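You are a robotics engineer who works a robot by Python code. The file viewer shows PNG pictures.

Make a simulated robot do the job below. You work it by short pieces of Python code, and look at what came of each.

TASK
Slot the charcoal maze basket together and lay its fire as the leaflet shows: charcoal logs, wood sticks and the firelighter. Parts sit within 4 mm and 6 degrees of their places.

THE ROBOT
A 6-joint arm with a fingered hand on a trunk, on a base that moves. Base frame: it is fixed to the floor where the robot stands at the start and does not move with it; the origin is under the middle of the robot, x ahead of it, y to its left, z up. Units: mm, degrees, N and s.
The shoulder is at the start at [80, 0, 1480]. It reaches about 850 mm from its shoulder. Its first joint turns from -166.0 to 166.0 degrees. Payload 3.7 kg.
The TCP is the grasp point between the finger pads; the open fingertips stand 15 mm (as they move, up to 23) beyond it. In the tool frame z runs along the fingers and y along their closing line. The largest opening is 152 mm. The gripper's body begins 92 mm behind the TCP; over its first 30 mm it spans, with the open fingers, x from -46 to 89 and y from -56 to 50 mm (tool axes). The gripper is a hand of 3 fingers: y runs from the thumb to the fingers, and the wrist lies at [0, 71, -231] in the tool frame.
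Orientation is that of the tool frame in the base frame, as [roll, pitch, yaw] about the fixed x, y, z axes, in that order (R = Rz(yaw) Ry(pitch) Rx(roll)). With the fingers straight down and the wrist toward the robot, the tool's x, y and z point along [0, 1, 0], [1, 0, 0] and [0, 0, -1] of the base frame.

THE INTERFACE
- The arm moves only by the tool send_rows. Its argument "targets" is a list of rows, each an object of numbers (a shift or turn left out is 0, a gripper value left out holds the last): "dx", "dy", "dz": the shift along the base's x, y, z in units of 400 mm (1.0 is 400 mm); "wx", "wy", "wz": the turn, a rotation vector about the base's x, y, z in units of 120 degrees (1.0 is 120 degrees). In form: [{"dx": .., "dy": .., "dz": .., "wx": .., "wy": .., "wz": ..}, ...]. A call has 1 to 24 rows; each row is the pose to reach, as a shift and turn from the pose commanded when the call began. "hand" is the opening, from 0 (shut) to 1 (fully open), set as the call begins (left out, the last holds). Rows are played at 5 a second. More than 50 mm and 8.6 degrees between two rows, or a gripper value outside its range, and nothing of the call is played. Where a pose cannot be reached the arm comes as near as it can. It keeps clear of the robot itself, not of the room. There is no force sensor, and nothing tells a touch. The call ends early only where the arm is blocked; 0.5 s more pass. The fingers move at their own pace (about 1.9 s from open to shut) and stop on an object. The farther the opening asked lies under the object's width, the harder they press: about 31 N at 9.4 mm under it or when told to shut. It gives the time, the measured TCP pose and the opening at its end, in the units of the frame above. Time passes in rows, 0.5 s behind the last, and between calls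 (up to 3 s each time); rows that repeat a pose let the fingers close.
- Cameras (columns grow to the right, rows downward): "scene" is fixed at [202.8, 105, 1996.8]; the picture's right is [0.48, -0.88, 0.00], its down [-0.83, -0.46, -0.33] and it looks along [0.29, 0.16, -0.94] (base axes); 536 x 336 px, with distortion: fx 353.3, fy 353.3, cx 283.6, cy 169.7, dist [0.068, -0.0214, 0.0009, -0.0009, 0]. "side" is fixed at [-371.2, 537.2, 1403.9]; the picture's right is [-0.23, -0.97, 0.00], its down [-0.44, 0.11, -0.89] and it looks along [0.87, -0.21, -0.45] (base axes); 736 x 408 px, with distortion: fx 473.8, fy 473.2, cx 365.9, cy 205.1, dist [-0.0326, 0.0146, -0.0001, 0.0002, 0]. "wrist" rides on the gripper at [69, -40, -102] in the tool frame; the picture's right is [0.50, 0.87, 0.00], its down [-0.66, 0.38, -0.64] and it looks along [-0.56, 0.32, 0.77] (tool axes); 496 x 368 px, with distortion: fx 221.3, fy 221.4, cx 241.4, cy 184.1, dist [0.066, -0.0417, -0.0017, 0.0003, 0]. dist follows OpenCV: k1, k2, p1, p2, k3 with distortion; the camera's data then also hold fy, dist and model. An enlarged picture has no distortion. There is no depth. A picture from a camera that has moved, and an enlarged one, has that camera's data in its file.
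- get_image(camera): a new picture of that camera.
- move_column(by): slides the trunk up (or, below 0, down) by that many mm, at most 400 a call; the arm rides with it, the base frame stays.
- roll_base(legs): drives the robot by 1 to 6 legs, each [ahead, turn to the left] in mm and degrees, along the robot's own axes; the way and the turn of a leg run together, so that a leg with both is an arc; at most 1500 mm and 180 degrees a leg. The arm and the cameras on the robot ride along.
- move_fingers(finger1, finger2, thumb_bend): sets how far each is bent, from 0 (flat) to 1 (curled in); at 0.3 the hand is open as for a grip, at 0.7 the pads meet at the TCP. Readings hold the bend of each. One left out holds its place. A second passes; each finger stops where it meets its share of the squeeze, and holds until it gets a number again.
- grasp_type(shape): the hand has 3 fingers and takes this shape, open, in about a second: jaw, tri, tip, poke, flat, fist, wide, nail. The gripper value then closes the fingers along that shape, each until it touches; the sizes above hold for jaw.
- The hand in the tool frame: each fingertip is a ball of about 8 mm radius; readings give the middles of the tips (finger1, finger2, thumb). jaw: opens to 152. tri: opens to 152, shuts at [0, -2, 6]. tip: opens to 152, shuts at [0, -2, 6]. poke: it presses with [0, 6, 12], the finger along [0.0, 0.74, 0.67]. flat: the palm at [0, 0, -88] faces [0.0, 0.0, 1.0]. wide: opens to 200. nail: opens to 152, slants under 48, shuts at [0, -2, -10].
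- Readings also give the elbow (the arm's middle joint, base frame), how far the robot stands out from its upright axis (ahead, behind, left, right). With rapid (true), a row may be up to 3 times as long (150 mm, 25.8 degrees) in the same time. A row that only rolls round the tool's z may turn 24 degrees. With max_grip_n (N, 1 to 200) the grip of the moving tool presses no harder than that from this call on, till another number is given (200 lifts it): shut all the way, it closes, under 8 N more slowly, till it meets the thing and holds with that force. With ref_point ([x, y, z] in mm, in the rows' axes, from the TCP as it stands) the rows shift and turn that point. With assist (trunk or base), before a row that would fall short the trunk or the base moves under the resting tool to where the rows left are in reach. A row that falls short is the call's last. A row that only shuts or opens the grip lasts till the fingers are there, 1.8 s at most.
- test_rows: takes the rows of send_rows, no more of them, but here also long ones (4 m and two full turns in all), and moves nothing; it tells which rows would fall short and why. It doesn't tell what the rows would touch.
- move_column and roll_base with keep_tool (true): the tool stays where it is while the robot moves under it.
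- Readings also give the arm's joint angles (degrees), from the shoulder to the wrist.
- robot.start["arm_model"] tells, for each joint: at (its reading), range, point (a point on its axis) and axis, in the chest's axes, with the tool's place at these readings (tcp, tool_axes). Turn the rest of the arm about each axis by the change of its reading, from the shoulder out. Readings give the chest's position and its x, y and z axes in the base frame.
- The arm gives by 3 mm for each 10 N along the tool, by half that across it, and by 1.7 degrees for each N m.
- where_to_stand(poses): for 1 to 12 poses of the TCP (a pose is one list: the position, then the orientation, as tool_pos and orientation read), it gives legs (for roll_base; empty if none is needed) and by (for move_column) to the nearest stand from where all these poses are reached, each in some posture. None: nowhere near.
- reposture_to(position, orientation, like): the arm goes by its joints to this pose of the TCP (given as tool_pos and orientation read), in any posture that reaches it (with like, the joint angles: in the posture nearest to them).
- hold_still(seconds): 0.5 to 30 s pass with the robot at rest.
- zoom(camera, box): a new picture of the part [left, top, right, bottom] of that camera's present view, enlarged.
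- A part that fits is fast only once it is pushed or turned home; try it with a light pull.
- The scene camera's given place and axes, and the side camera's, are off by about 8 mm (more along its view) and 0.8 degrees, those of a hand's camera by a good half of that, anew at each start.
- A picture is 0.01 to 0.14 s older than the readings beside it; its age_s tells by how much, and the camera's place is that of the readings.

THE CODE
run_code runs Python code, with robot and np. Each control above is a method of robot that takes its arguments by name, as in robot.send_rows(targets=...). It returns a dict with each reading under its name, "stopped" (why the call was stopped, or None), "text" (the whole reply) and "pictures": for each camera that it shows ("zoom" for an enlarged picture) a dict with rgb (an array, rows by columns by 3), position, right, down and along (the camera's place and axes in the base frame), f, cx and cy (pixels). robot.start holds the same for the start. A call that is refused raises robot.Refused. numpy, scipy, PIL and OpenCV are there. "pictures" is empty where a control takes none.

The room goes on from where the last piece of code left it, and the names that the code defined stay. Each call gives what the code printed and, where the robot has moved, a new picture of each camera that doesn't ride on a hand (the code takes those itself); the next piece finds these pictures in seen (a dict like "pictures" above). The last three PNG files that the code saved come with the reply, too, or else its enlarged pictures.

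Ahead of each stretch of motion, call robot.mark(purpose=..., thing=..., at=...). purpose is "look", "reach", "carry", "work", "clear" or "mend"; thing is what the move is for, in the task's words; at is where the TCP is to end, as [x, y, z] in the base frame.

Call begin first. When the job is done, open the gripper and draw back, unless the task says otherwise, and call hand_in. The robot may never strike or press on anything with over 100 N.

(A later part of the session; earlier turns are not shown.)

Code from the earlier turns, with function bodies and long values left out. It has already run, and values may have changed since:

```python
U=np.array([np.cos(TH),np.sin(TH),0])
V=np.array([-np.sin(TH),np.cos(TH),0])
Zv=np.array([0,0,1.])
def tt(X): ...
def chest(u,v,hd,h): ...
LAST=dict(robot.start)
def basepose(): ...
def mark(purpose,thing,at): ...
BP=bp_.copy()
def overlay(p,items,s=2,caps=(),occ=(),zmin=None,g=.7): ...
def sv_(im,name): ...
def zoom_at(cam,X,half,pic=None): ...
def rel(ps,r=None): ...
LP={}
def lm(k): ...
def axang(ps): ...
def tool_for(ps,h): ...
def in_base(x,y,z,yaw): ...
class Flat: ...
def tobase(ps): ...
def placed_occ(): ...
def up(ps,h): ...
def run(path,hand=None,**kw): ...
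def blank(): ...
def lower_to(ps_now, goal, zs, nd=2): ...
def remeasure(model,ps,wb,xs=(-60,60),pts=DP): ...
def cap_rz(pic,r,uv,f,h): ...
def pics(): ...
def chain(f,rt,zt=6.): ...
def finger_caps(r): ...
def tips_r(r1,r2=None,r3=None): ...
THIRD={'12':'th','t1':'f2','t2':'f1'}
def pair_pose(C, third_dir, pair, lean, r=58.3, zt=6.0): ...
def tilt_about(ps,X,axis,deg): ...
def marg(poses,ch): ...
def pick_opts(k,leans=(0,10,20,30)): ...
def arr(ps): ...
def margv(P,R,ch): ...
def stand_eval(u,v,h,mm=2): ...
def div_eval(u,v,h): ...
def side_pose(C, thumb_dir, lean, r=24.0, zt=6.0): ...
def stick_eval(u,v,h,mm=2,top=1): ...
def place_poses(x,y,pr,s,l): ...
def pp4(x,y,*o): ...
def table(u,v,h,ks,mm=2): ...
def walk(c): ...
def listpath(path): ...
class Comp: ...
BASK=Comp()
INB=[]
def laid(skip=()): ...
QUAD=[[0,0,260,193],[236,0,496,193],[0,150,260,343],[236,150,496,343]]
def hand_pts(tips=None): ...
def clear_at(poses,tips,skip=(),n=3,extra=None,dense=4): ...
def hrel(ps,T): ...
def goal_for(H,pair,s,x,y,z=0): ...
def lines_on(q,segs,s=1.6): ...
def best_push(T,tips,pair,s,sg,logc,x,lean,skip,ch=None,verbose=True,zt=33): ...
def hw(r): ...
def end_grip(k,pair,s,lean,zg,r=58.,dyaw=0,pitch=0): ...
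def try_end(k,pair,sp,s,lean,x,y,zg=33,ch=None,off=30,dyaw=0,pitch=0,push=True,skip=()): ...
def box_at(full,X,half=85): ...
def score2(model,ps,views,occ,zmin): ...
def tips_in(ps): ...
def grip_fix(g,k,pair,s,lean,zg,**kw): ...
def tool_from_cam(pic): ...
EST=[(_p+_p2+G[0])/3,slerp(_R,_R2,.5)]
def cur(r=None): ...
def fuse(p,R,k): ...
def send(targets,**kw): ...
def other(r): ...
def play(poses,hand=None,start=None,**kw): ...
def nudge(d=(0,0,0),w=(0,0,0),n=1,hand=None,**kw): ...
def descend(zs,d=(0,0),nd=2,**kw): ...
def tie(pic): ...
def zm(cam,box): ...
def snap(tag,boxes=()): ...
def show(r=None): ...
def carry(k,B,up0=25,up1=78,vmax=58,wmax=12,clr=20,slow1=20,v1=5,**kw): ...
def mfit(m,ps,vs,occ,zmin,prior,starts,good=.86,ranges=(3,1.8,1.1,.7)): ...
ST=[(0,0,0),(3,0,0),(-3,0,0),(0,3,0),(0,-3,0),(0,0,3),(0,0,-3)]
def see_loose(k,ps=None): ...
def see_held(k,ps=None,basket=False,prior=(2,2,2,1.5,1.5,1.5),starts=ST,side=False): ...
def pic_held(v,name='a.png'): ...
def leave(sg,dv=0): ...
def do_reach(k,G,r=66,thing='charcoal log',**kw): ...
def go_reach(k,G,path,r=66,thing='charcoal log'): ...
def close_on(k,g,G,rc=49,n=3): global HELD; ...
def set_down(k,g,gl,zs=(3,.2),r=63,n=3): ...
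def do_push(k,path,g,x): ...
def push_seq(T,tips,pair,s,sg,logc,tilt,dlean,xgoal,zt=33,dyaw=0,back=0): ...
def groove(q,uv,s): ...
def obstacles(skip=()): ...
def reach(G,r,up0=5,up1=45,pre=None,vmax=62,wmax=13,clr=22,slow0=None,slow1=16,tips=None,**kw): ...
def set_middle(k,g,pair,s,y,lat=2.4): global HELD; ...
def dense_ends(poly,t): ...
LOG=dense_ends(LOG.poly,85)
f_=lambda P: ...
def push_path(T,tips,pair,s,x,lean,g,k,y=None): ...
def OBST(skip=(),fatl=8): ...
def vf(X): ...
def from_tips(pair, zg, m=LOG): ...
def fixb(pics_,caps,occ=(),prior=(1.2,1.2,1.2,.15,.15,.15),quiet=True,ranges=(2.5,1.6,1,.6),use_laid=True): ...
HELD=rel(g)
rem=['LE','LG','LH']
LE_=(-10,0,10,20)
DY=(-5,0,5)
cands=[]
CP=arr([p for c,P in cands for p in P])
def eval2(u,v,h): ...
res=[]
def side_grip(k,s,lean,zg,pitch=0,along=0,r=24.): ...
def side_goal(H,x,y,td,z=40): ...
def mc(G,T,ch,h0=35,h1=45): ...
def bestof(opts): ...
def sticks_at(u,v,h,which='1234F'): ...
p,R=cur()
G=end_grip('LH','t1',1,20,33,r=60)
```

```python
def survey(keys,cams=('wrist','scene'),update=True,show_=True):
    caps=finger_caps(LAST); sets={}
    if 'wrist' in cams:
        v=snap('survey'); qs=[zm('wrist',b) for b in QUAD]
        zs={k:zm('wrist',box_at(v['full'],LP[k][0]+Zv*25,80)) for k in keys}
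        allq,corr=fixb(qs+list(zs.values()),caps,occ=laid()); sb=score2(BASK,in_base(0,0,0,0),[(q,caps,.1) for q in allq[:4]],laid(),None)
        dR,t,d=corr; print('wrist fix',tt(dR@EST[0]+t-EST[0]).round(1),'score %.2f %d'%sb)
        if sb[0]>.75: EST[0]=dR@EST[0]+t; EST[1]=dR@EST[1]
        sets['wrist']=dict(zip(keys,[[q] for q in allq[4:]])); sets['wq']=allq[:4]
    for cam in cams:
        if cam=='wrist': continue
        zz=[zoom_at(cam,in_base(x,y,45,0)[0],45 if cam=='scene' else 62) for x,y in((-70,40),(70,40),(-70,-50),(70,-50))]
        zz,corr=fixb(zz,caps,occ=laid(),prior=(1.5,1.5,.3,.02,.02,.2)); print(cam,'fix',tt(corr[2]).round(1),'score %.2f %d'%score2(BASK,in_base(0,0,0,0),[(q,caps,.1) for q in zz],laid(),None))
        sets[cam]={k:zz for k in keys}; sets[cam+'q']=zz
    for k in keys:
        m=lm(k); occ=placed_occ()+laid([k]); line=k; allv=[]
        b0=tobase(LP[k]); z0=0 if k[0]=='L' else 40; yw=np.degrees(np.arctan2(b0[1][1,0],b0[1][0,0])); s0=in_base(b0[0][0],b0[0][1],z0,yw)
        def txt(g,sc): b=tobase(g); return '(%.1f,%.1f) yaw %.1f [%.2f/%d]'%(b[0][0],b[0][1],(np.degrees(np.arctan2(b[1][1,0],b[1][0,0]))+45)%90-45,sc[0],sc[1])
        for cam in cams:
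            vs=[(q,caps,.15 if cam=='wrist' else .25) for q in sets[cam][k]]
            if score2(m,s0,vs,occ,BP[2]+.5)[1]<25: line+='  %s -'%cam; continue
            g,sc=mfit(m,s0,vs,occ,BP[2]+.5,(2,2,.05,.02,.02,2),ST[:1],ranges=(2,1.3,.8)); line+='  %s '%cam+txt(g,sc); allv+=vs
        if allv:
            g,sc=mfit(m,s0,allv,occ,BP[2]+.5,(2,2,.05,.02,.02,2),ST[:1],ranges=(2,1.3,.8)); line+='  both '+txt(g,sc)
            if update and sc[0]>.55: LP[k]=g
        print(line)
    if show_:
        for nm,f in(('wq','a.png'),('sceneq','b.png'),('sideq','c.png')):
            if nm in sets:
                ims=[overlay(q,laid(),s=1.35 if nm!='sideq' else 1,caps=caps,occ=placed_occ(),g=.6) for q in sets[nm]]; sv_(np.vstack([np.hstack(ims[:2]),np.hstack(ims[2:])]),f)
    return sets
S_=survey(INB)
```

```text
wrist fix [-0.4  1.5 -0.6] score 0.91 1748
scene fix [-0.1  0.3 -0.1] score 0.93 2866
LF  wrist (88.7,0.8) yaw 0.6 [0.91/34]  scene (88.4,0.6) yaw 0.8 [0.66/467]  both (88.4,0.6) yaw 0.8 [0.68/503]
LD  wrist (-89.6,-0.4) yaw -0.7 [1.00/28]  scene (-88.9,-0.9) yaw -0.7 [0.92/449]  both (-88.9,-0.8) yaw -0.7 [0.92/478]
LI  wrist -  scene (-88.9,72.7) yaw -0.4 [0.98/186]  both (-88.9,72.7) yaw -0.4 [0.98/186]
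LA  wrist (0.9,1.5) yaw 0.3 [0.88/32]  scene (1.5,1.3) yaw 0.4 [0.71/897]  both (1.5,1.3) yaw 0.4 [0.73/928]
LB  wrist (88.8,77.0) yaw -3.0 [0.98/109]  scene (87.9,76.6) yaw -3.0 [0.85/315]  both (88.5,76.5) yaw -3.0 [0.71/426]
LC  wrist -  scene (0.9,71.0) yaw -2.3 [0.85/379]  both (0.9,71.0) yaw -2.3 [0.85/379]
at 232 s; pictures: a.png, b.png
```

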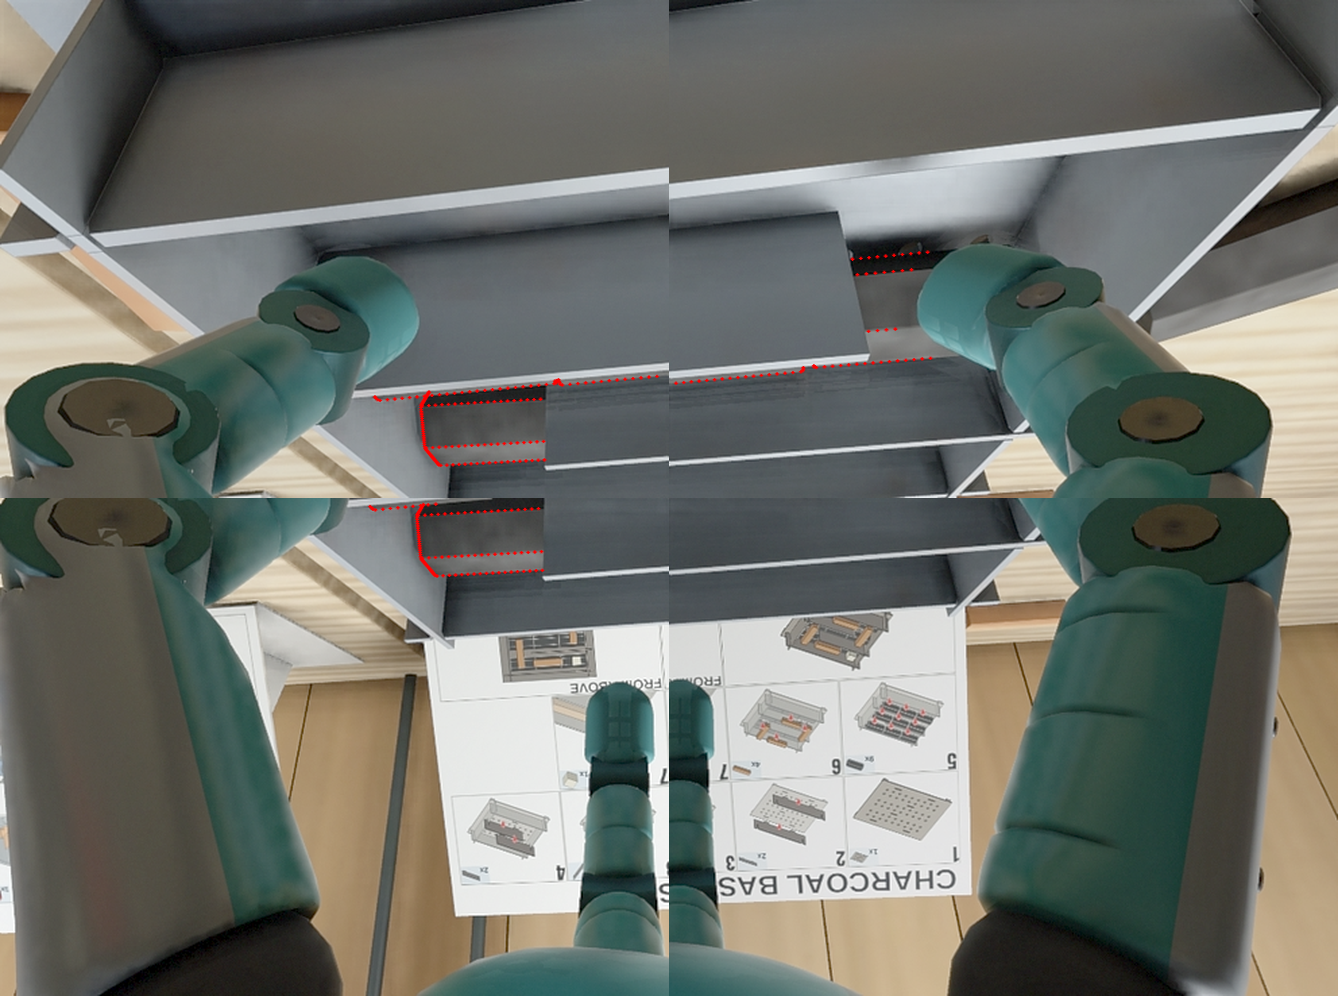

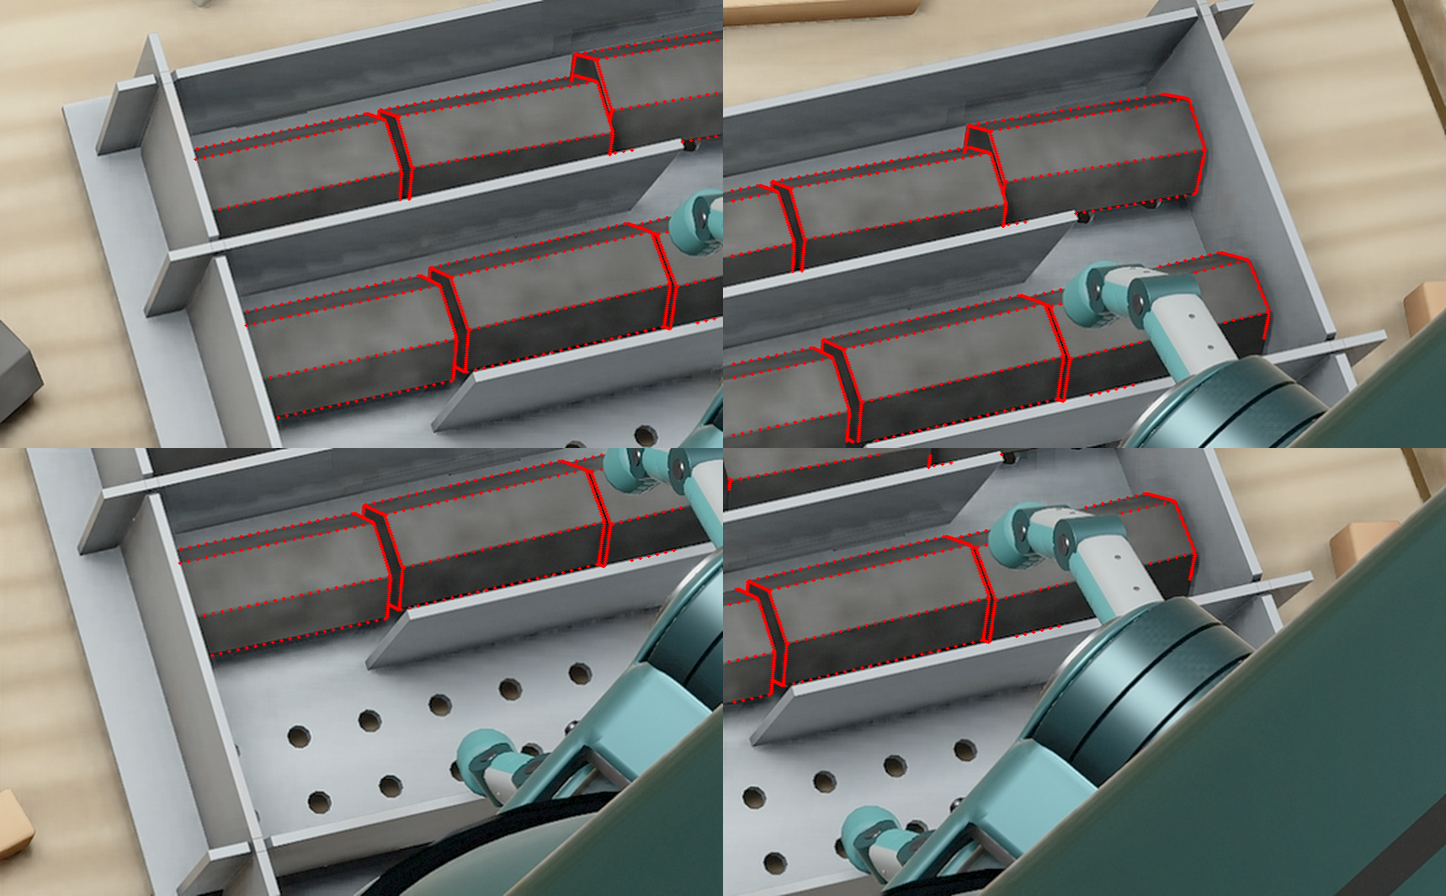

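```python
try_end('LH','t1',1,1,20,89,-74); try_end('LE','t2',-1,-1,10,-89,-74); try_end('LE','t2',-1,-1,5,-89,-74)
for l,dy in((0,-5),(5,-5),(8,-6)): try_end('LG','t1',-1,1,l,0,-74,35,dyaw=dy)
G=end_grip('LH','t1',1,20,33,r=60); path,ok=reach(G,66,up0=4,up1=42,clr=26); listpath(path)
print([clear_at([x],tips_r(66),skip=['table'],n=1)[0][:3] for x in path]); blank()
```

```text
LH t1 20 (89, -74) pick m 25.9 J2  -6.4 J6  -89.1 J7  -76.5 D 424 | m 20.3 J2  -5.9 J6  -94.7 J7  -80.0 D 401 [(21.5, 'drear', 'th', 0.0), (22.0, 'table', 'f1', 0.0)]
    set m 21.0 J2   3.9 J6  -94.0 J7 -106.4 D 449 [(4.7, 'front', 'f1', 0.0), (6.5, 'right', 'th', 0.0), (14.3, 'drear', 'f2', 0.0)]
    push (30, 12, 0, np.float64(13.6), [(7.2, 'front', 'f1', 0.0), (8.5, 'right', 'th', 3.0), (9.8, 'drear', 'f2', 2.0)])
LE t2 10 (-89, -74) pick m 23.1 J2  30.2 J6  -91.9 J7  -94.1 D 568 | m 17.1 J2  29.1 J6  -97.9 J7  -98.4 D 551 [(23.6, 'table', 'f2', 0.0), (37.5, 'LG', 'f1', 0.0)]
    set m  7.0 J2 -10.2 J6  -92.8 J7 -158.0 D 393 [(6.1, 'left', 'f2', 0.0), (12.7, 'dfront', 'th', 0.0), (28.8, 'front', 'f2', 0.0)]
    push (30, 5, -16, np.float64(10.1), [(9.3, 'left', 'f2', 3.0), (17.6, 'dfront', 'th', 0.0), (24.8, 'front', 'th', 2.0)])
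LE t2 5 (-89, -74) pick m 23.8 J2  26.0 J6  -91.2 J7  -91.8 D 555 | m 18.2 J2  25.3 J6  -96.8 J7  -96.1 D 537 [(24.0, 'table', 'f2', 0.0), (35.7, 'LG', 'f1', 0.0)]
    set m  7.5 J2 -13.1 J6  -87.8 J7 -158.7 D 386 [(6.1, 'left', 'f2', 0.0), (16.6, 'dfront', 'th', 0.0), (28.8, 'front', 'f2', 0.0)]
    push (30, 5, -16, np.float64(8.6), [(9.3, 'left', 'f2', 3.0), (19.7, 'dfront', 'th', 0.0), (24.8, 'front', 'th', 2.0)])
LG t1 0 (0, -74) pick m 11.9 J2 -15.0 J6  -59.3 J7 -160.1 D 399 | m 10.3 J2 -14.7 J6  -65.8 J7 -161.7 D 374 [(26.0, 'table', 'f1', 0.0), (28.2, 'S1', 'f1', 0.0)]
    set m  4.0 J2   8.7 J6 -111.0 J7  -98.7 D 465 [(-0.7, 'LA', 'f2', 0.0), (3.4, 'drear', 'f2', 0.0), (17.0, 'front', 'th', 0.0)]
LG t1 5 (0, -74) pick m  6.1 J2 -14.0 J6  -61.1 J7 -165.9 D 398 | m  5.6 J2 -13.6 J6  -67.7 J7 -166.4 D 373 [(25.6, 'table', 'f1', 0.0), (28.0, 'S1', 'f1', 0.0)]
    set m  5.9 J2   5.8 J6 -109.1 J7  -98.0 D 448 [(7.1, 'drear', 'f2', 0.0), (7.3, 'LA', 'f2', 0.0), (14.9, 'front', 'th', 0.0)]
LG t1 8 (0, -74) pick m  4.5 J2 -13.3 J6  -62.6 J7 -167.5 D 399 | m  4.4 J2 -12.8 J6  -69.2 J7 -167.6 D 374 [(25.4, 'table', 'f1', 0.0), (28.2, 'S1', 'f1', 0.0)]
    set m  6.7 J2   4.3 J6 -108.3 J7  -96.8 D 440 [(8.9, 'drear', 'f2', 0.0), (12.1, 'LA', 'f2', 0.0), (12.4, 'front', 'th', 0.0)]
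10 rows; margin/jump [11.3, 14.2] J2min -11.4 max lean 26 | every row is in reach
    [(6.7, 'hand', 'LH', 9), (21.6, 'hand', 'drear', 9), (22.4, 'hand', 'table', 9), (23.1, 'hand', 'front', 0), (24.9, 'hand', 'left', 5)]
[ 460.  448. 1007.] -127 26 [  54.   -5.  126.  -19.  -95. -106.]
[ 429.  460. 1008.] -123 25 [  48.   -8.  129.  -20.  -96. -105.]
[ 384.  478. 1009.] -116 24 [  37.  -10.  131.  -23.  -97. -103.]
[ 330.  497. 1007.] -108 23 [ 24. -11. 132. -26. -99. -99.]
[ 275.  515. 1007.] -102 22 [  10.  -11.  132.  -29. -102.  -93.]
[224. 535. 993.] -96 21 [  -3.   -9.  127.  -32. -104.  -87.]
[203. 558. 958.] -93 20 [ -7.  -6. 116. -33. -98. -82.]
[200. 562. 936.] -93 20 [ -7.  -6. 111. -33. -94. -80.]
[200. 562. 921.] -93 20 [ -7.  -6. 108. -32. -91. -78.]
[200. 562. 909.] -93 20 [ -7.  -6. 106. -32. -89. -76.]
[(26.4, 'front', 'th'), (32.2, 'front', 'th'), (32.8, 'left', 'f1'), (33.1, 'dfront', 'th'), (29.5, 'left', 'th'), (31.6, 'drear', 'th'), (29.7, 'drear', 'th'), (15.6, 'LH', 'th'), (7.3, 'LH', 'f1'), (6.7, 'LH', 'th')]
at 232 s; pictures: scene, side, a.png
```

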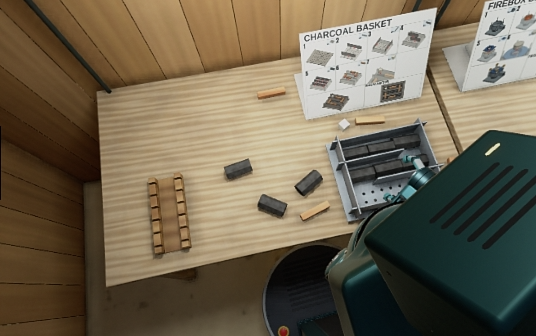

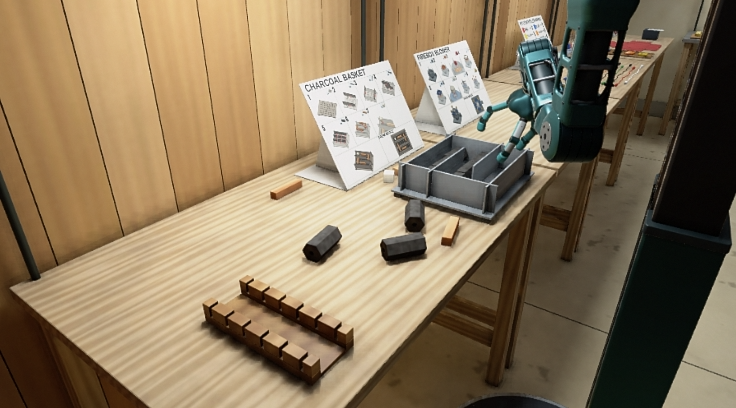

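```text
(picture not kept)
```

```python
assert ok
g=go_reach('LH',G,path)
def close_on(k,g,G,rc=49,n=3,pair=None,zg=33):
    global HELD
    p,R=cur(); e=G[0]-p
    if np.linalg.norm(e)<1.3: G=(p+e*.4+Zv*.05,R)
    play([G]*n,hand=hw(rc)); show()
    g,v=see_held(k,g,prior=(3,3,1.2,1,1.5,1.5)); HELD=rel(g); pic_held(v,'b.png'); return g
g=close_on('LH',g,grip_fix(g,'LH','t1',1,20,33.5,r=59),rc=51,n=6)
```

```text
t 234.6 tcp [200.8 561.7 908.4] (read-est [ 0.6 -0.6 -0.5] ) a -92.6 lean [-9.6, 17.1] w 113.5 r [66.2 66.1 67.1] q [-7.1, -6.5, 0.0, 105.9, -32.2, -89.1, -76.6]
LH seen at [-0.  -1.6  1.1] dyaw 0.2 score 0.86 180 tips [[0.9, -56.3, 30.1], [-91.8, 1.8, 64.5], [1.6, 59.5, 30.1]]
t 236.3 tcp [200.5 560.  910.2] (read-est [-0.5  0.3  0.3] ) a -92.4 lean [-9.5, 17.1] w 86.4 r [56.3 34.6 57. ] q [-7.6, -7.0, 0.0, 106.6, -32.6, -89.2, -76.5]
LH score 0.86 148 in basket [-252.4   14.7  -18.7] yaw 28.3 pitch -0.3 roll 1.3 tips [[-0.3, -50.3, 33.1], [-58.5, -2.4, 57.5], [-0.5, 47.7, 33.1]]
at 236 s; pictures: scene, side, a.png, b.png
```

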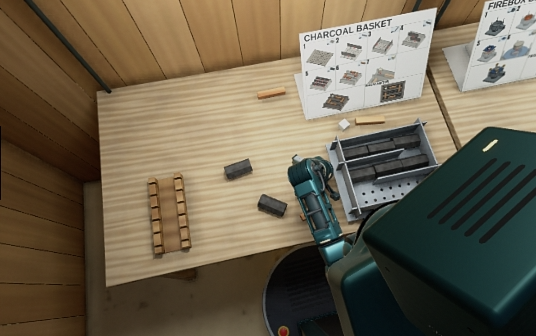

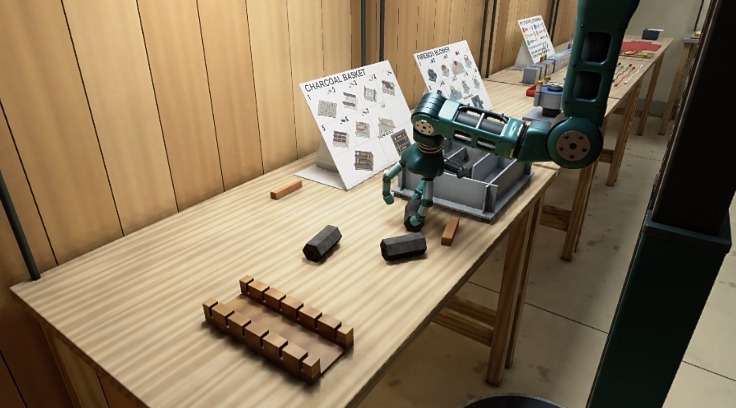

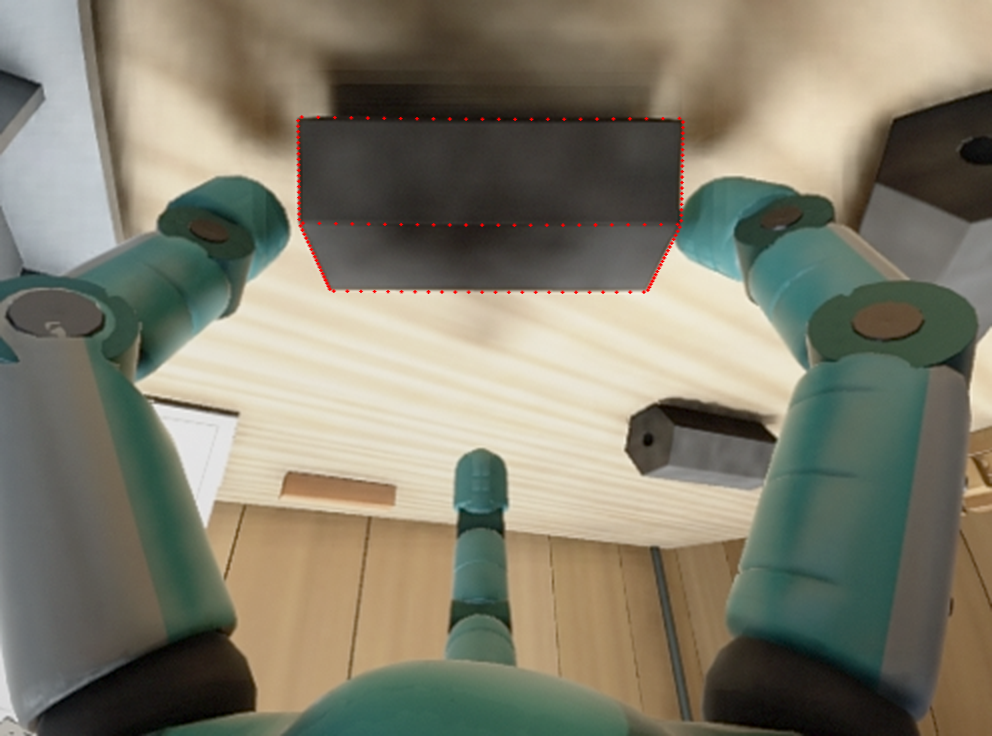

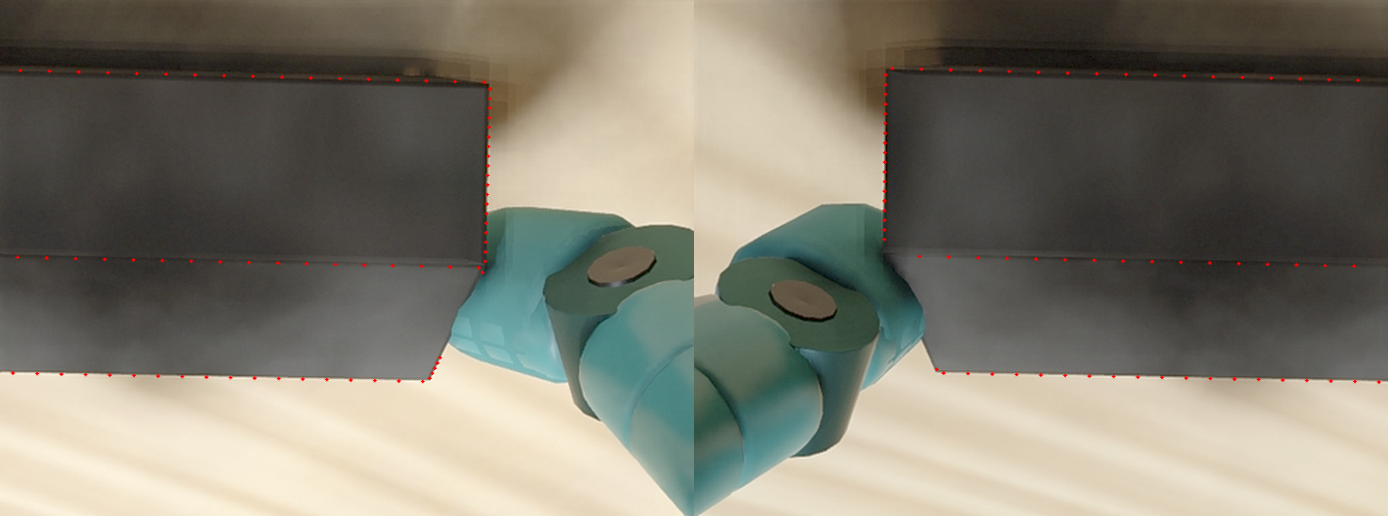

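```python
gl=goal_for(HELD,'t1',1,89-32,-73.5); B=tool_for(up(gl,9),HELD)
path,ok=carry('LH',B,up0=35,clr=26); assert ok
c=clear_at([tool_for(gl,HELD)],LAST['fingertips'],skip=['LH','base'],n=4); print(c); assert c[0][0]>3
mark('carry','charcoal log',tool_for(gl,HELD)[0]); run(path); show()
g,v=see_held('LH',basket=True); pic_held(v); sv_(overlay(v['full'],[(LOG,g)],caps=v['caps'],occ=v['occ']),'b.png')
```

```text
12 rows; margin/jump [6.0, 12.7] J2min -6.6 max lean 21 | every row is in reach
    [(6.7, 'part', 'table', 0), (7.9, 'hand', 'front', 11), (9.0, 'part', 'base', 11), (11.2, 'part', 'dfront', 9), (12.4, 'part', 'front', 9), (12.5, 'hand', 'dfront', 11)]
    tilt 1
[(3.6, 'front', 'f1', 0.0), (9.2, 'LF', 'f2', 0.0), (11.5, 'right', 'th', 0.0), (12.1, 'LA', 'f2', 0.0)]
t 239.2 tcp [521.9 474.4 937.6] (read-est [ 0.7 -0.5 -1.2] ) a -120.9 lean [-0.0, 20.8] w 86.3 r [56.3 34.6 57. ] q [55.0, 2.5, 0.0, 102.0, -20.7, -77.1, -108.1]
  camera fix [ 1.   0.6 -0.7] 0.10 deg score 0.94 767
LH score 0.99 80 in basket [ 57.7 -72.6   7.4] yaw 0.5 pitch 0.1 roll -0.4 tips [[-0.6, -49.8, 33.4], [-58.7, -1.4, 57.3], [-0.2, 48.2, 33.1]]
at 239 s; pictures: scene, side, a.png, b.png
```

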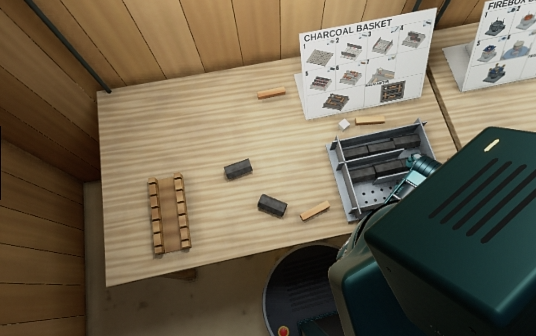

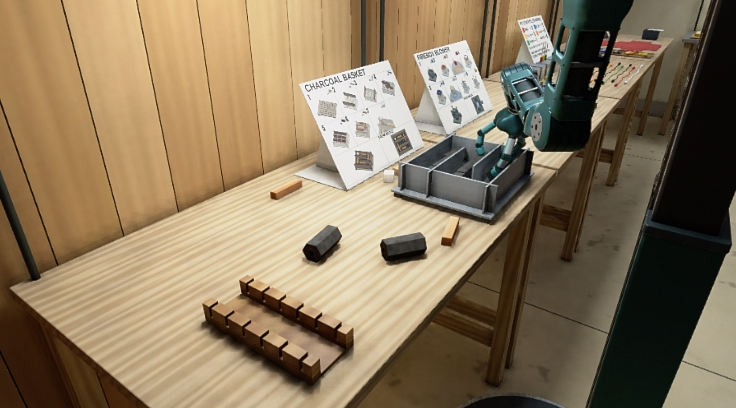

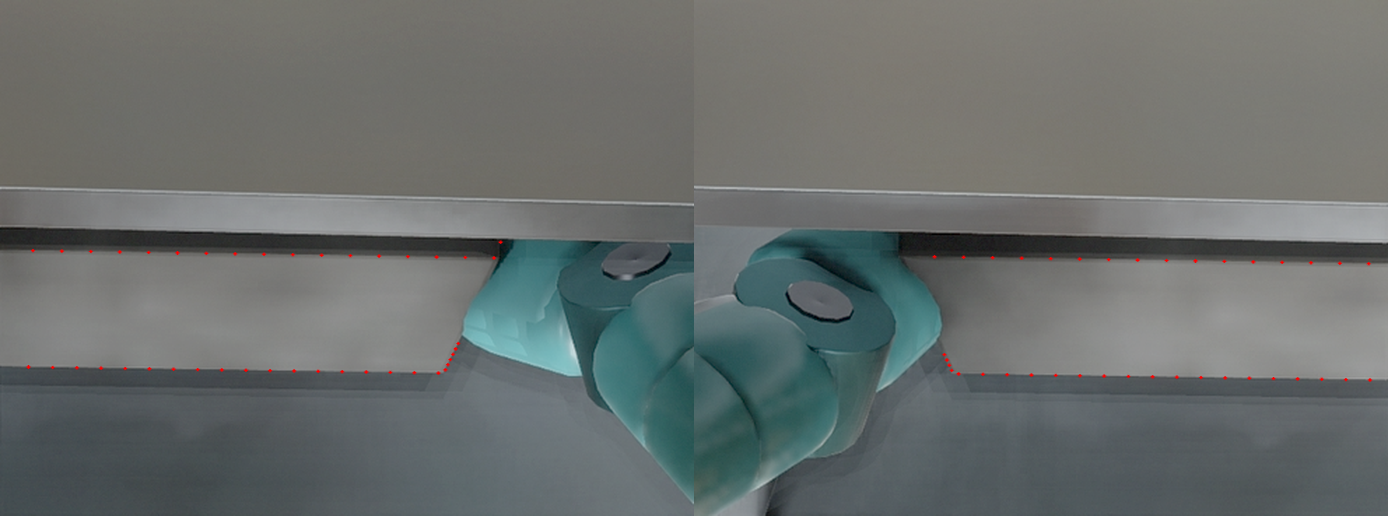

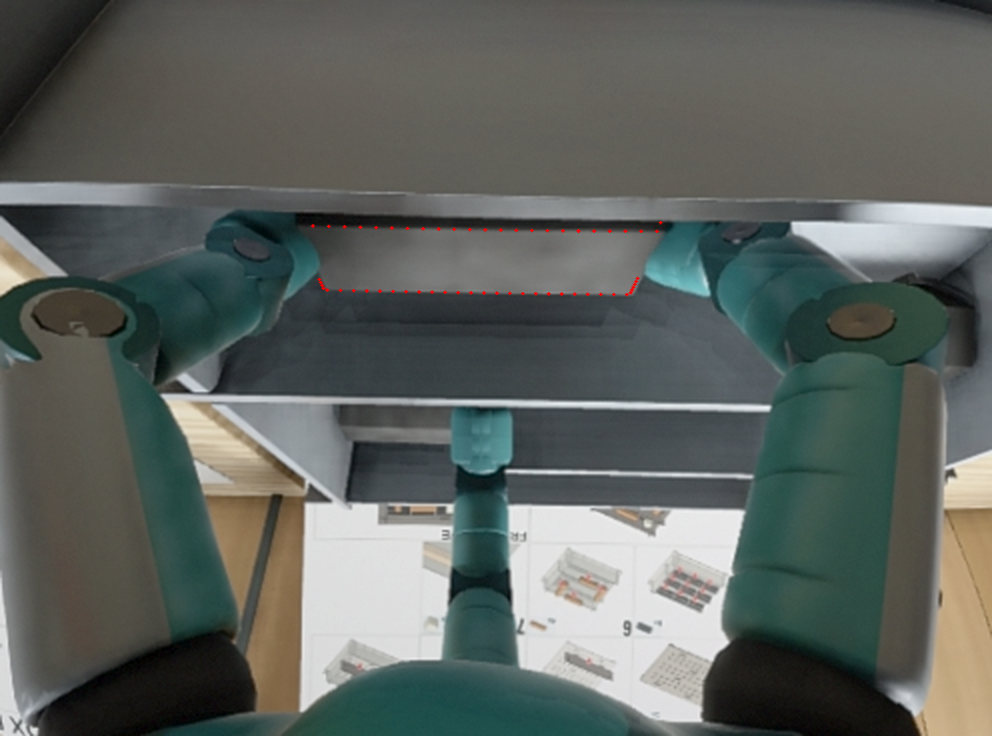

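```python
HELD=rel(g); gl=goal_for(HELD,'t1',1,57.5,-73.0); gl2=tilt_about(up(gl,.3),gl[0],U,-1.5)
print(clear_at([tool_for(gl2,HELD)],tips_r(62.5),skip=['LH','base'],n=3))
lower_to(g,gl2,[3,.1],nd=1); p,R=cur(); play([(p+V*.25*(i+1),R) for i in range(4)],hand=hw(62.5)); show()
INB.append('LH'); LP['LH']=gl; g,v=see_held('LH',gl,basket=True,prior=(3,3,.2,.1,.1,2),starts=ST[:5]); LP['LH']=g; pic_held(v)
path=push_path(cur(),LAST['fingertips'],'t1',1,89,19.3,g,'LH',-74)
```

```text
[(6.3, 'front', 'f1', 0.0), (8.7, 'right', 'th', 0.0), (11.6, 'drear', 'f2', 0.0)]
t 242.0 tcp [522.8 477.3 929.1] (read-est [ 0.1 -1.5  0. ] ) a -121.0 lean [0.1, 19.0] w 109.4 r [63.3 62.1 62.9] q [53.4, 3.5, 0.0, 99.6, -23.4, -77.7, -106.4]
  camera fix [ 0.1 -0.1  0.5] 0.21 deg score 0.94 731
LH score 0.96 71 in basket [ 57.6 -73.    0.3] yaw -0.6 pitch -0.0 roll -0.0 tips [[2.3, -55.8, 33.5], [-87.0, -2.2, 64.0], [0.7, 53.5, 34.0]]
    push (28, 12, 0, np.float64(14.2), [(6.0, 'right', 'th', 3.0), (6.7, 'drear', 'f2', 2.0), (9.7, 'front', 'f1', 0.0)])
    [(-16.5, 'LH', 'f1', 9.0), (6.0, 'right', 'th', 8.5), (6.7, 'drear', 'f2', 5.2)] every row is in reach
at 242 s; pictures: scene, side, a.png
```

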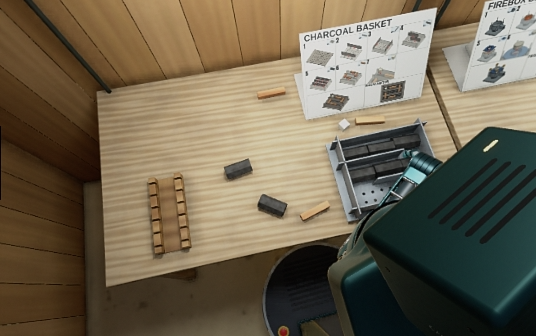

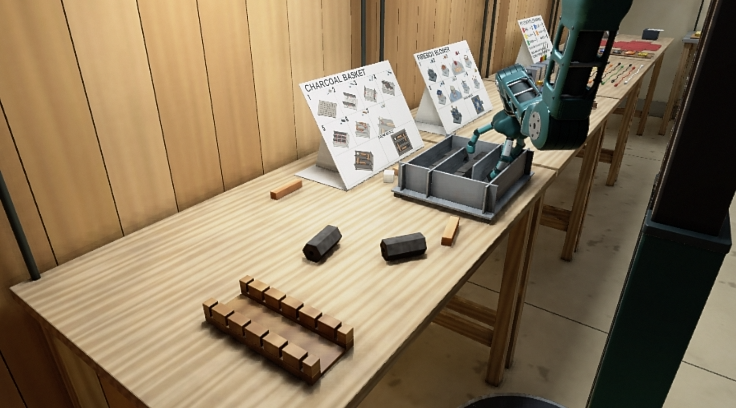

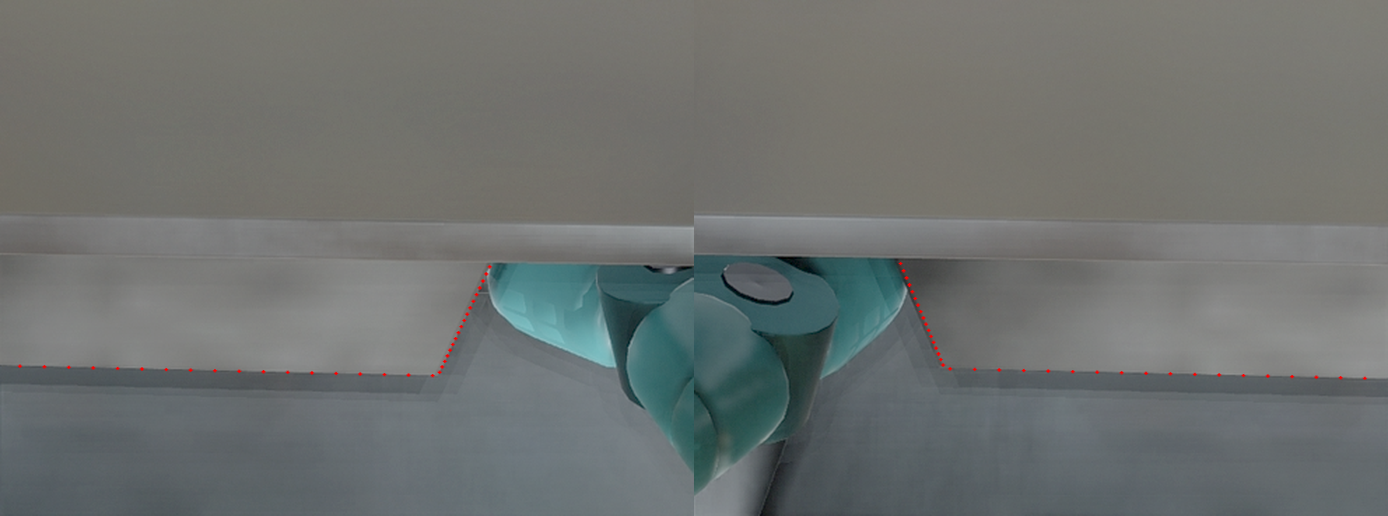

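```python
g=do_push('LH',path,g,89)
G=end_grip('LE','t2',-1,7,33.5,r=59); pre=leave(1)
path,ok=reach(G,66,pre=pre,up0=22,up1=42,clr=26); listpath(path)
print([clear_at([x],tips_r(66),skip=['table'],n=1)[0][:3] for x in path])
```

```text
t 244.3 tcp [548.1 480.7 949.4] (read-est [0.2 0.7 0.6] ) a -112.7 lean [26.3, 11.8] w 108.2 r [62.1 62.1 62.9] q [38.7, -1.6, 0.0, 98.6, -57.3, -69.9, -83.7]
  camera fix [-0.9  1.2  0.2] 0.24 deg score 0.95 858
LH score 0.89 128 in basket [ 89.3 -73.5   0.7] yaw -1.6 pitch 0.1 roll 0.0 tips [[-0.6, -49.7, 32.8], [-93.4, -13.9, 75.0], [-3.3, 45.4, 83.4]]
14 rows; margin/jump [7.6, 12.9] J2min -6.2 max lean 30 | every row is in reach
    [(4.0, 'hand', 'LH', 0), (6.8, 'hand', 'LE', 13), (12.7, 'hand', 'right', 0), (14.8, 'hand', 'front', 0), (16.9, 'hand', 'drear', 0)]
[542. 482. 968.] -113 30 [ 38.  -2. 102. -57. -73. -86.]
[ 538.  482. 1004.] -113 30 [ 37.  -1. 110. -55. -78. -93.]
[ 485.  489. 1015.] -108 26 [ 29.  -4. 118. -54. -85. -98.]
[ 424.  501. 1017.] -103 22 [  20.   -6.  122.  -53.  -92. -100.]
[ 365.  517. 1012.] -97 18 [   9.   -6.  123.  -53.  -98. -100.]
[ 306.  535. 1003.] -91 15 [  -1.   -4.  120.  -52. -103. -100.]
[247. 551. 993.] -84 10 [ -10.   -1.  116.  -50. -106. -100.]
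[188. 566. 983.] -76 6 [ -18.    4.  110.  -47. -107. -100.]
[129. 580. 971.] -69 2 [ -24.   10.  100.  -44. -107. -100.]
[ 70. 595. 958.] -61 3 [ -30.   17.   88.  -41. -105.  -99.]
[ 20. 606. 948.] -55 6 [ -34.   24.   75.  -38. -101.  -99.]
[  2. 609. 933.] -52 7 [-35.  27.  67. -37. -97. -97.]
[  2. 609. 917.] -52 7 [-35.  27.  63. -37. -94. -94.]
[  2. 609. 904.] -52 7 [-35.  27.  59. -37. -92. -93.]
[(9.5, 'LH', 'f1'), (28.9, 'dfront', 'f1'), (35.7, 'dfront', 'f1'), (45.1, 'dfront', 'f1'), (26.9, 'left', 'f1'), (53.9, 'left', 'f1'), (37.0, 'drear', 'th'), (59.4, 'drear', 'th'), (56.7, 'LG', 'f1'), (40.7, 'LE', 'f2'), (29.4, 'LE', 'f2'), (18.1, 'LE', 'f2'), (8.0, 'LE', 'f2'), (6.8, 'LE', 'th')]
at 244 s; pictures: scene, side, a.png
```

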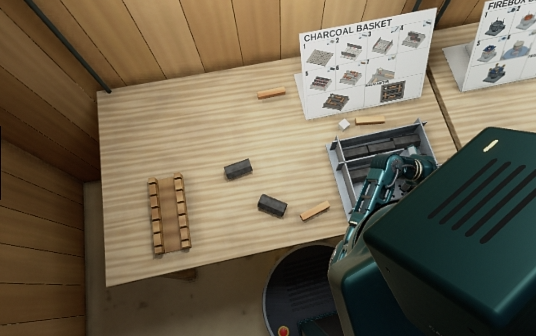

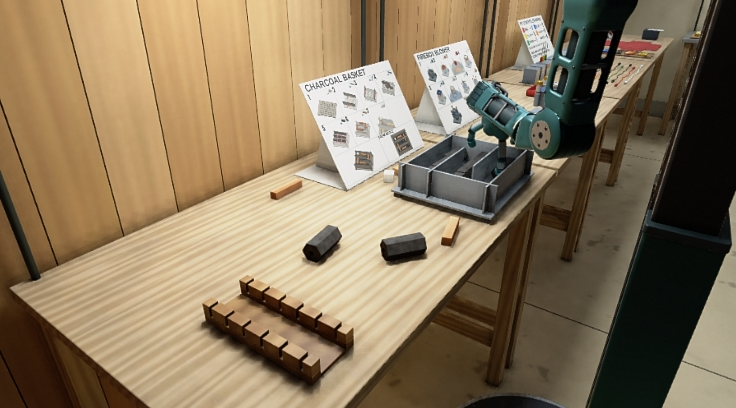

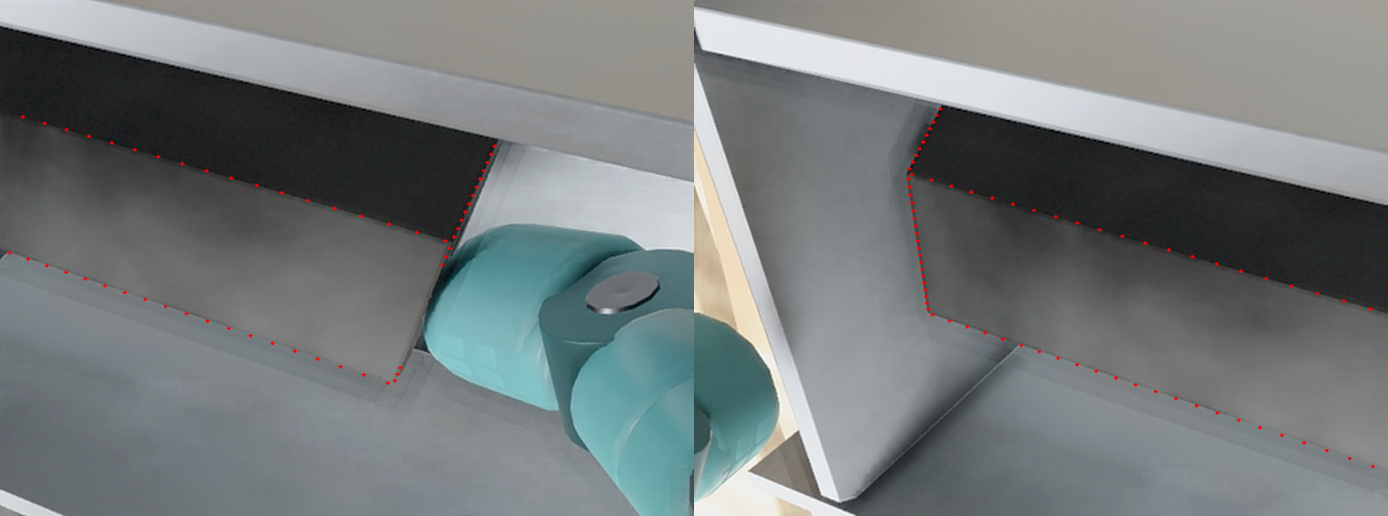

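```python
assert ok
g=go_reach('LE',G,[pre[0]]+path)
S_=survey(['LH','LB','LC'],cams=('scene',),show_=False)
g=close_on('LE',g,grip_fix(g,'LE','t2',-1,7,33.5,r=59),rc=51,n=6)
```

```text
t 247.7 tcp [  2.1 607.7 904.7] (read-est [ 0.4 -1.6  1.6] ) a -52.1 lean [1.0, -6.8] w 113.7 r [66.  66.1 66. ] q [-35.5, 26.4, 0.0, 61.8, -36.7, -92.8, -93.2]
LE seen at [ 0.3  0.9 -0.3] dyaw 0.3 score 0.69 245 tips [[97.3, -1.0, 47.3], [-0.6, -58.7, 34.8], [-1.0, 56.0, 35.2]]
scene fix [-0.1  0.3 -0.2] score 0.80 3604
LH  scene (89.4,-73.2) yaw -1.8 [0.44/452]  both (89.4,-73.2) yaw -1.8 [0.44/452]
LB  scene (87.9,76.6) yaw -3.1 [0.88/313]  both (87.9,76.6) yaw -3.1 [0.88/313]
LC  scene (0.9,71.0) yaw -2.3 [0.86/379]  both (0.9,71.0) yaw -2.3 [0.86/379]
t 249.3 tcp [  2.3 609.5 903.4] (read-est [-0.4 -1.6  0.5] ) a -51.8 lean [1.0, -6.9] w 86.2 r [36.5 53.6 57.3] q [-35.3, 26.8, 0.0, 60.6, -36.8, -91.8, -93.3]
LE score 0.76 194 in basket [-466.9  112.6  -20.5] yaw 9.5 pitch -0.6 roll 0.6 tips [[64.1, -2.8, 42.6], [0.1, -47.5, 33.9], [0.8, 48.6, 34.7]]
at 249 s; pictures: scene, side, a.png, b.png
```

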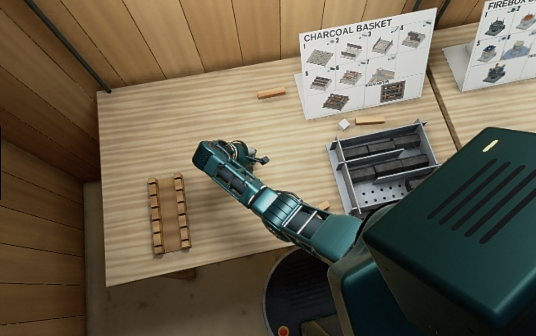

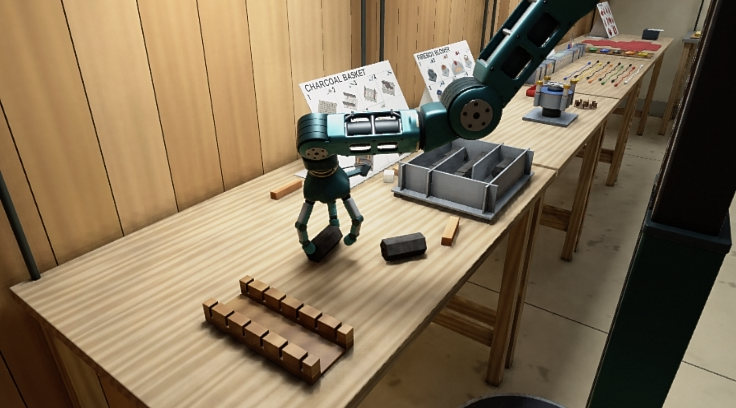

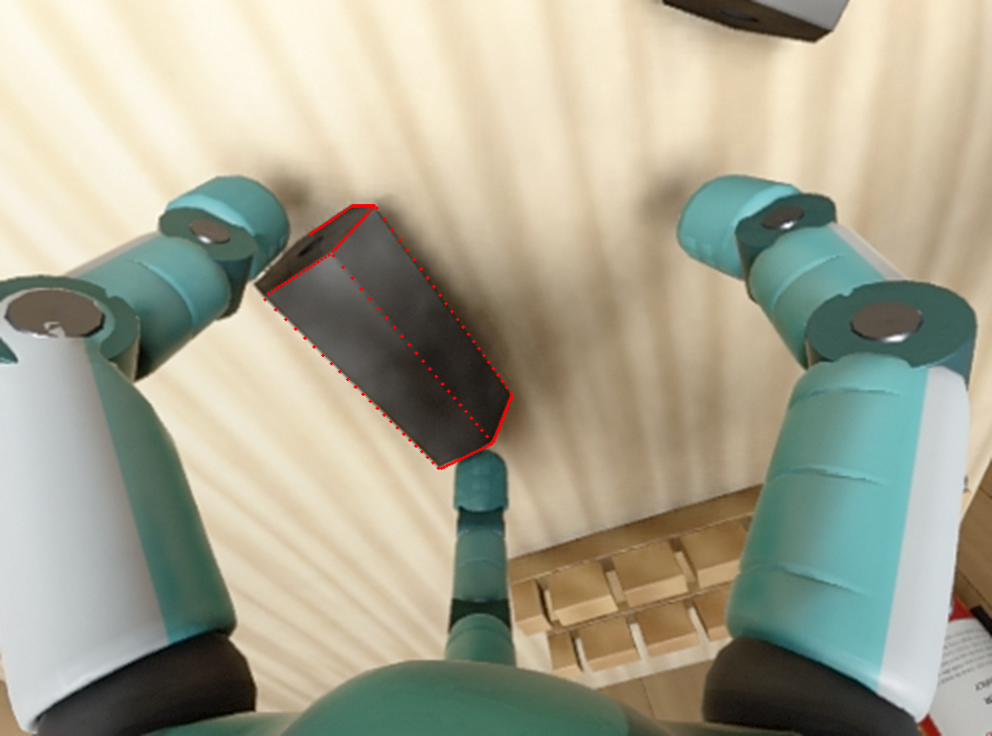

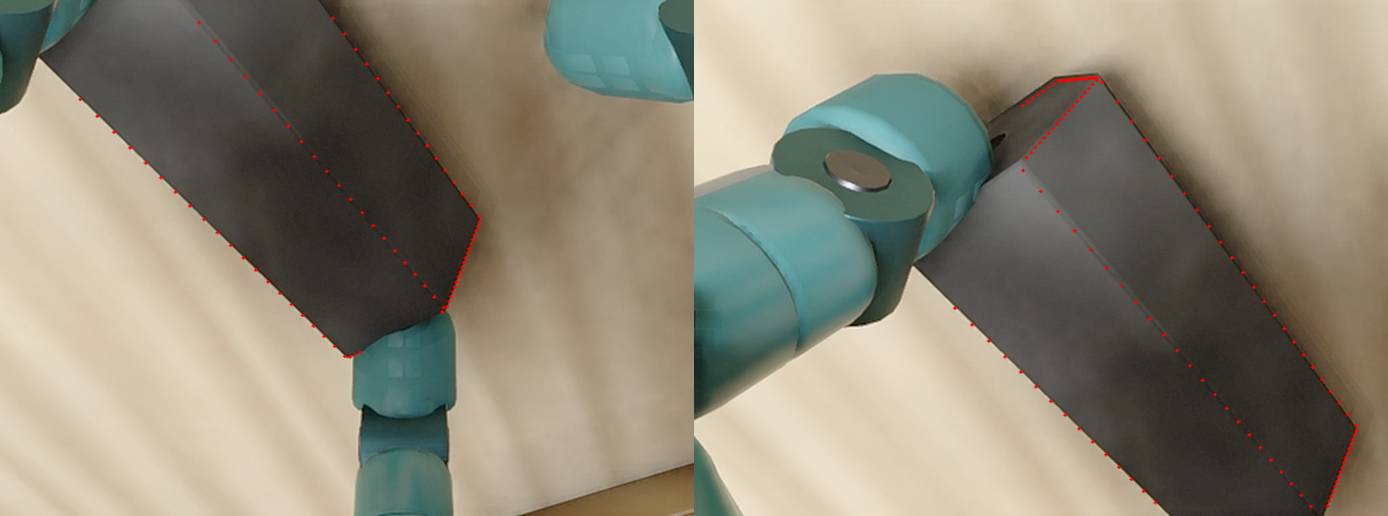

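```python
gl=goal_for(HELD,'t2',-1,-89+32,-74.5); B=tool_for(up(gl,9),HELD)
path,ok=carry('LE',B,up0=35,clr=26); assert ok; listpath(path)
c=clear_at([tool_for(gl,HELD)],LAST['fingertips'],skip=['LE','base'],n=4); print(c); assert c[0][0]>3
mark('carry','charcoal log',tool_for(gl,HELD)[0]); run(path); show()
g,v=see_held('LE',basket=True); pic_held(v); sv_(overlay(v['full'],[(LOG,g)],caps=v['caps'],occ=v['occ']),'b.png')
```

```text
14 rows; margin/jump [7.4, 13.4] J2min -12.4 max lean 7 | every row is in reach
    [(4.5, 'part', 'table', 0), (9.0, 'part', 'base', 13), (11.4, 'part', 'front', 11), (11.8, 'hand', 'left', 13), (12.2, 'part', 'dfront', 11), (17.9, 'hand', 'front', 13)]
    tilt 1
[  2. 610. 921.] -52 7 [-35.  27.  64. -37. -95. -95.]
[ 22. 605. 945.] -52 7 [ -34.   24.   75.  -38. -100. -101.]
[ 67. 590. 962.] -53 7 [ -29.   17.   88.  -38. -104. -108.]
[115. 572. 981.] -54 7 [ -24.   12.  101.  -39. -107. -116.]
[165. 554. 998.] -55 7 [ -18.    7.  111.  -39. -108. -124.]
[ 215.  534. 1011.] -56 7 [ -10.    3.  119.  -38. -107. -131.]
[ 266.  513. 1019.] -57 7 [   0.   -1.  125.  -35. -105. -139.]
[ 316.  490. 1025.] -58 7 [  12.   -3.  129.  -30. -101. -147.]
[ 364.  462. 1025.] -59 6 [  25.   -5.  132.  -25.  -97. -155.]
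[ 403.  427. 1012.] -61 6 [  37.   -8.  131.  -20.  -90. -162.]
[407. 422. 984.] -61 6 [  38.  -10.  127.  -19.  -84. -161.]
[407. 422. 965.] -61 6 [  38.  -11.  123.  -19.  -79. -159.]
[407. 422. 946.] -61 6 [  38.  -12.  120.  -20.  -75. -158.]
[407. 422. 933.] -61 6 [  38.  -12.  117.  -20.  -72. -157.]
[(9.8, 'left', 'f2', 0.0), (17.9, 'front', 'f1', 0.0), (18.0, 'dfront', 'th', 0.0), (37.2, 'LD', 'f2', 0.0)]
t 252.6 tcp [407.8 421.9 932.1] (read-est [ 0.7  0.1 -0.7] ) a -61.3 lean [0.3, -6.3] w 88.9 r [42.1 55.5 57.3] q [39.2, -12.4, 0.0, 117.2, -19.0, -72.5, -157.9]
  camera fix [ 0.   0.4 -0.2] 0.01 deg score 0.97 576
LE score 0.97 211 in basket [-56.4 -73.8   8.6] yaw -0.6 pitch 0.1 roll -0.6 tips [[69.7, -2.2, 42.9], [-0.4, -49.5, 34.0], [0.3, 48.2, 33.8]]
at 253 s; pictures: scene, side, a.png, b.png
```

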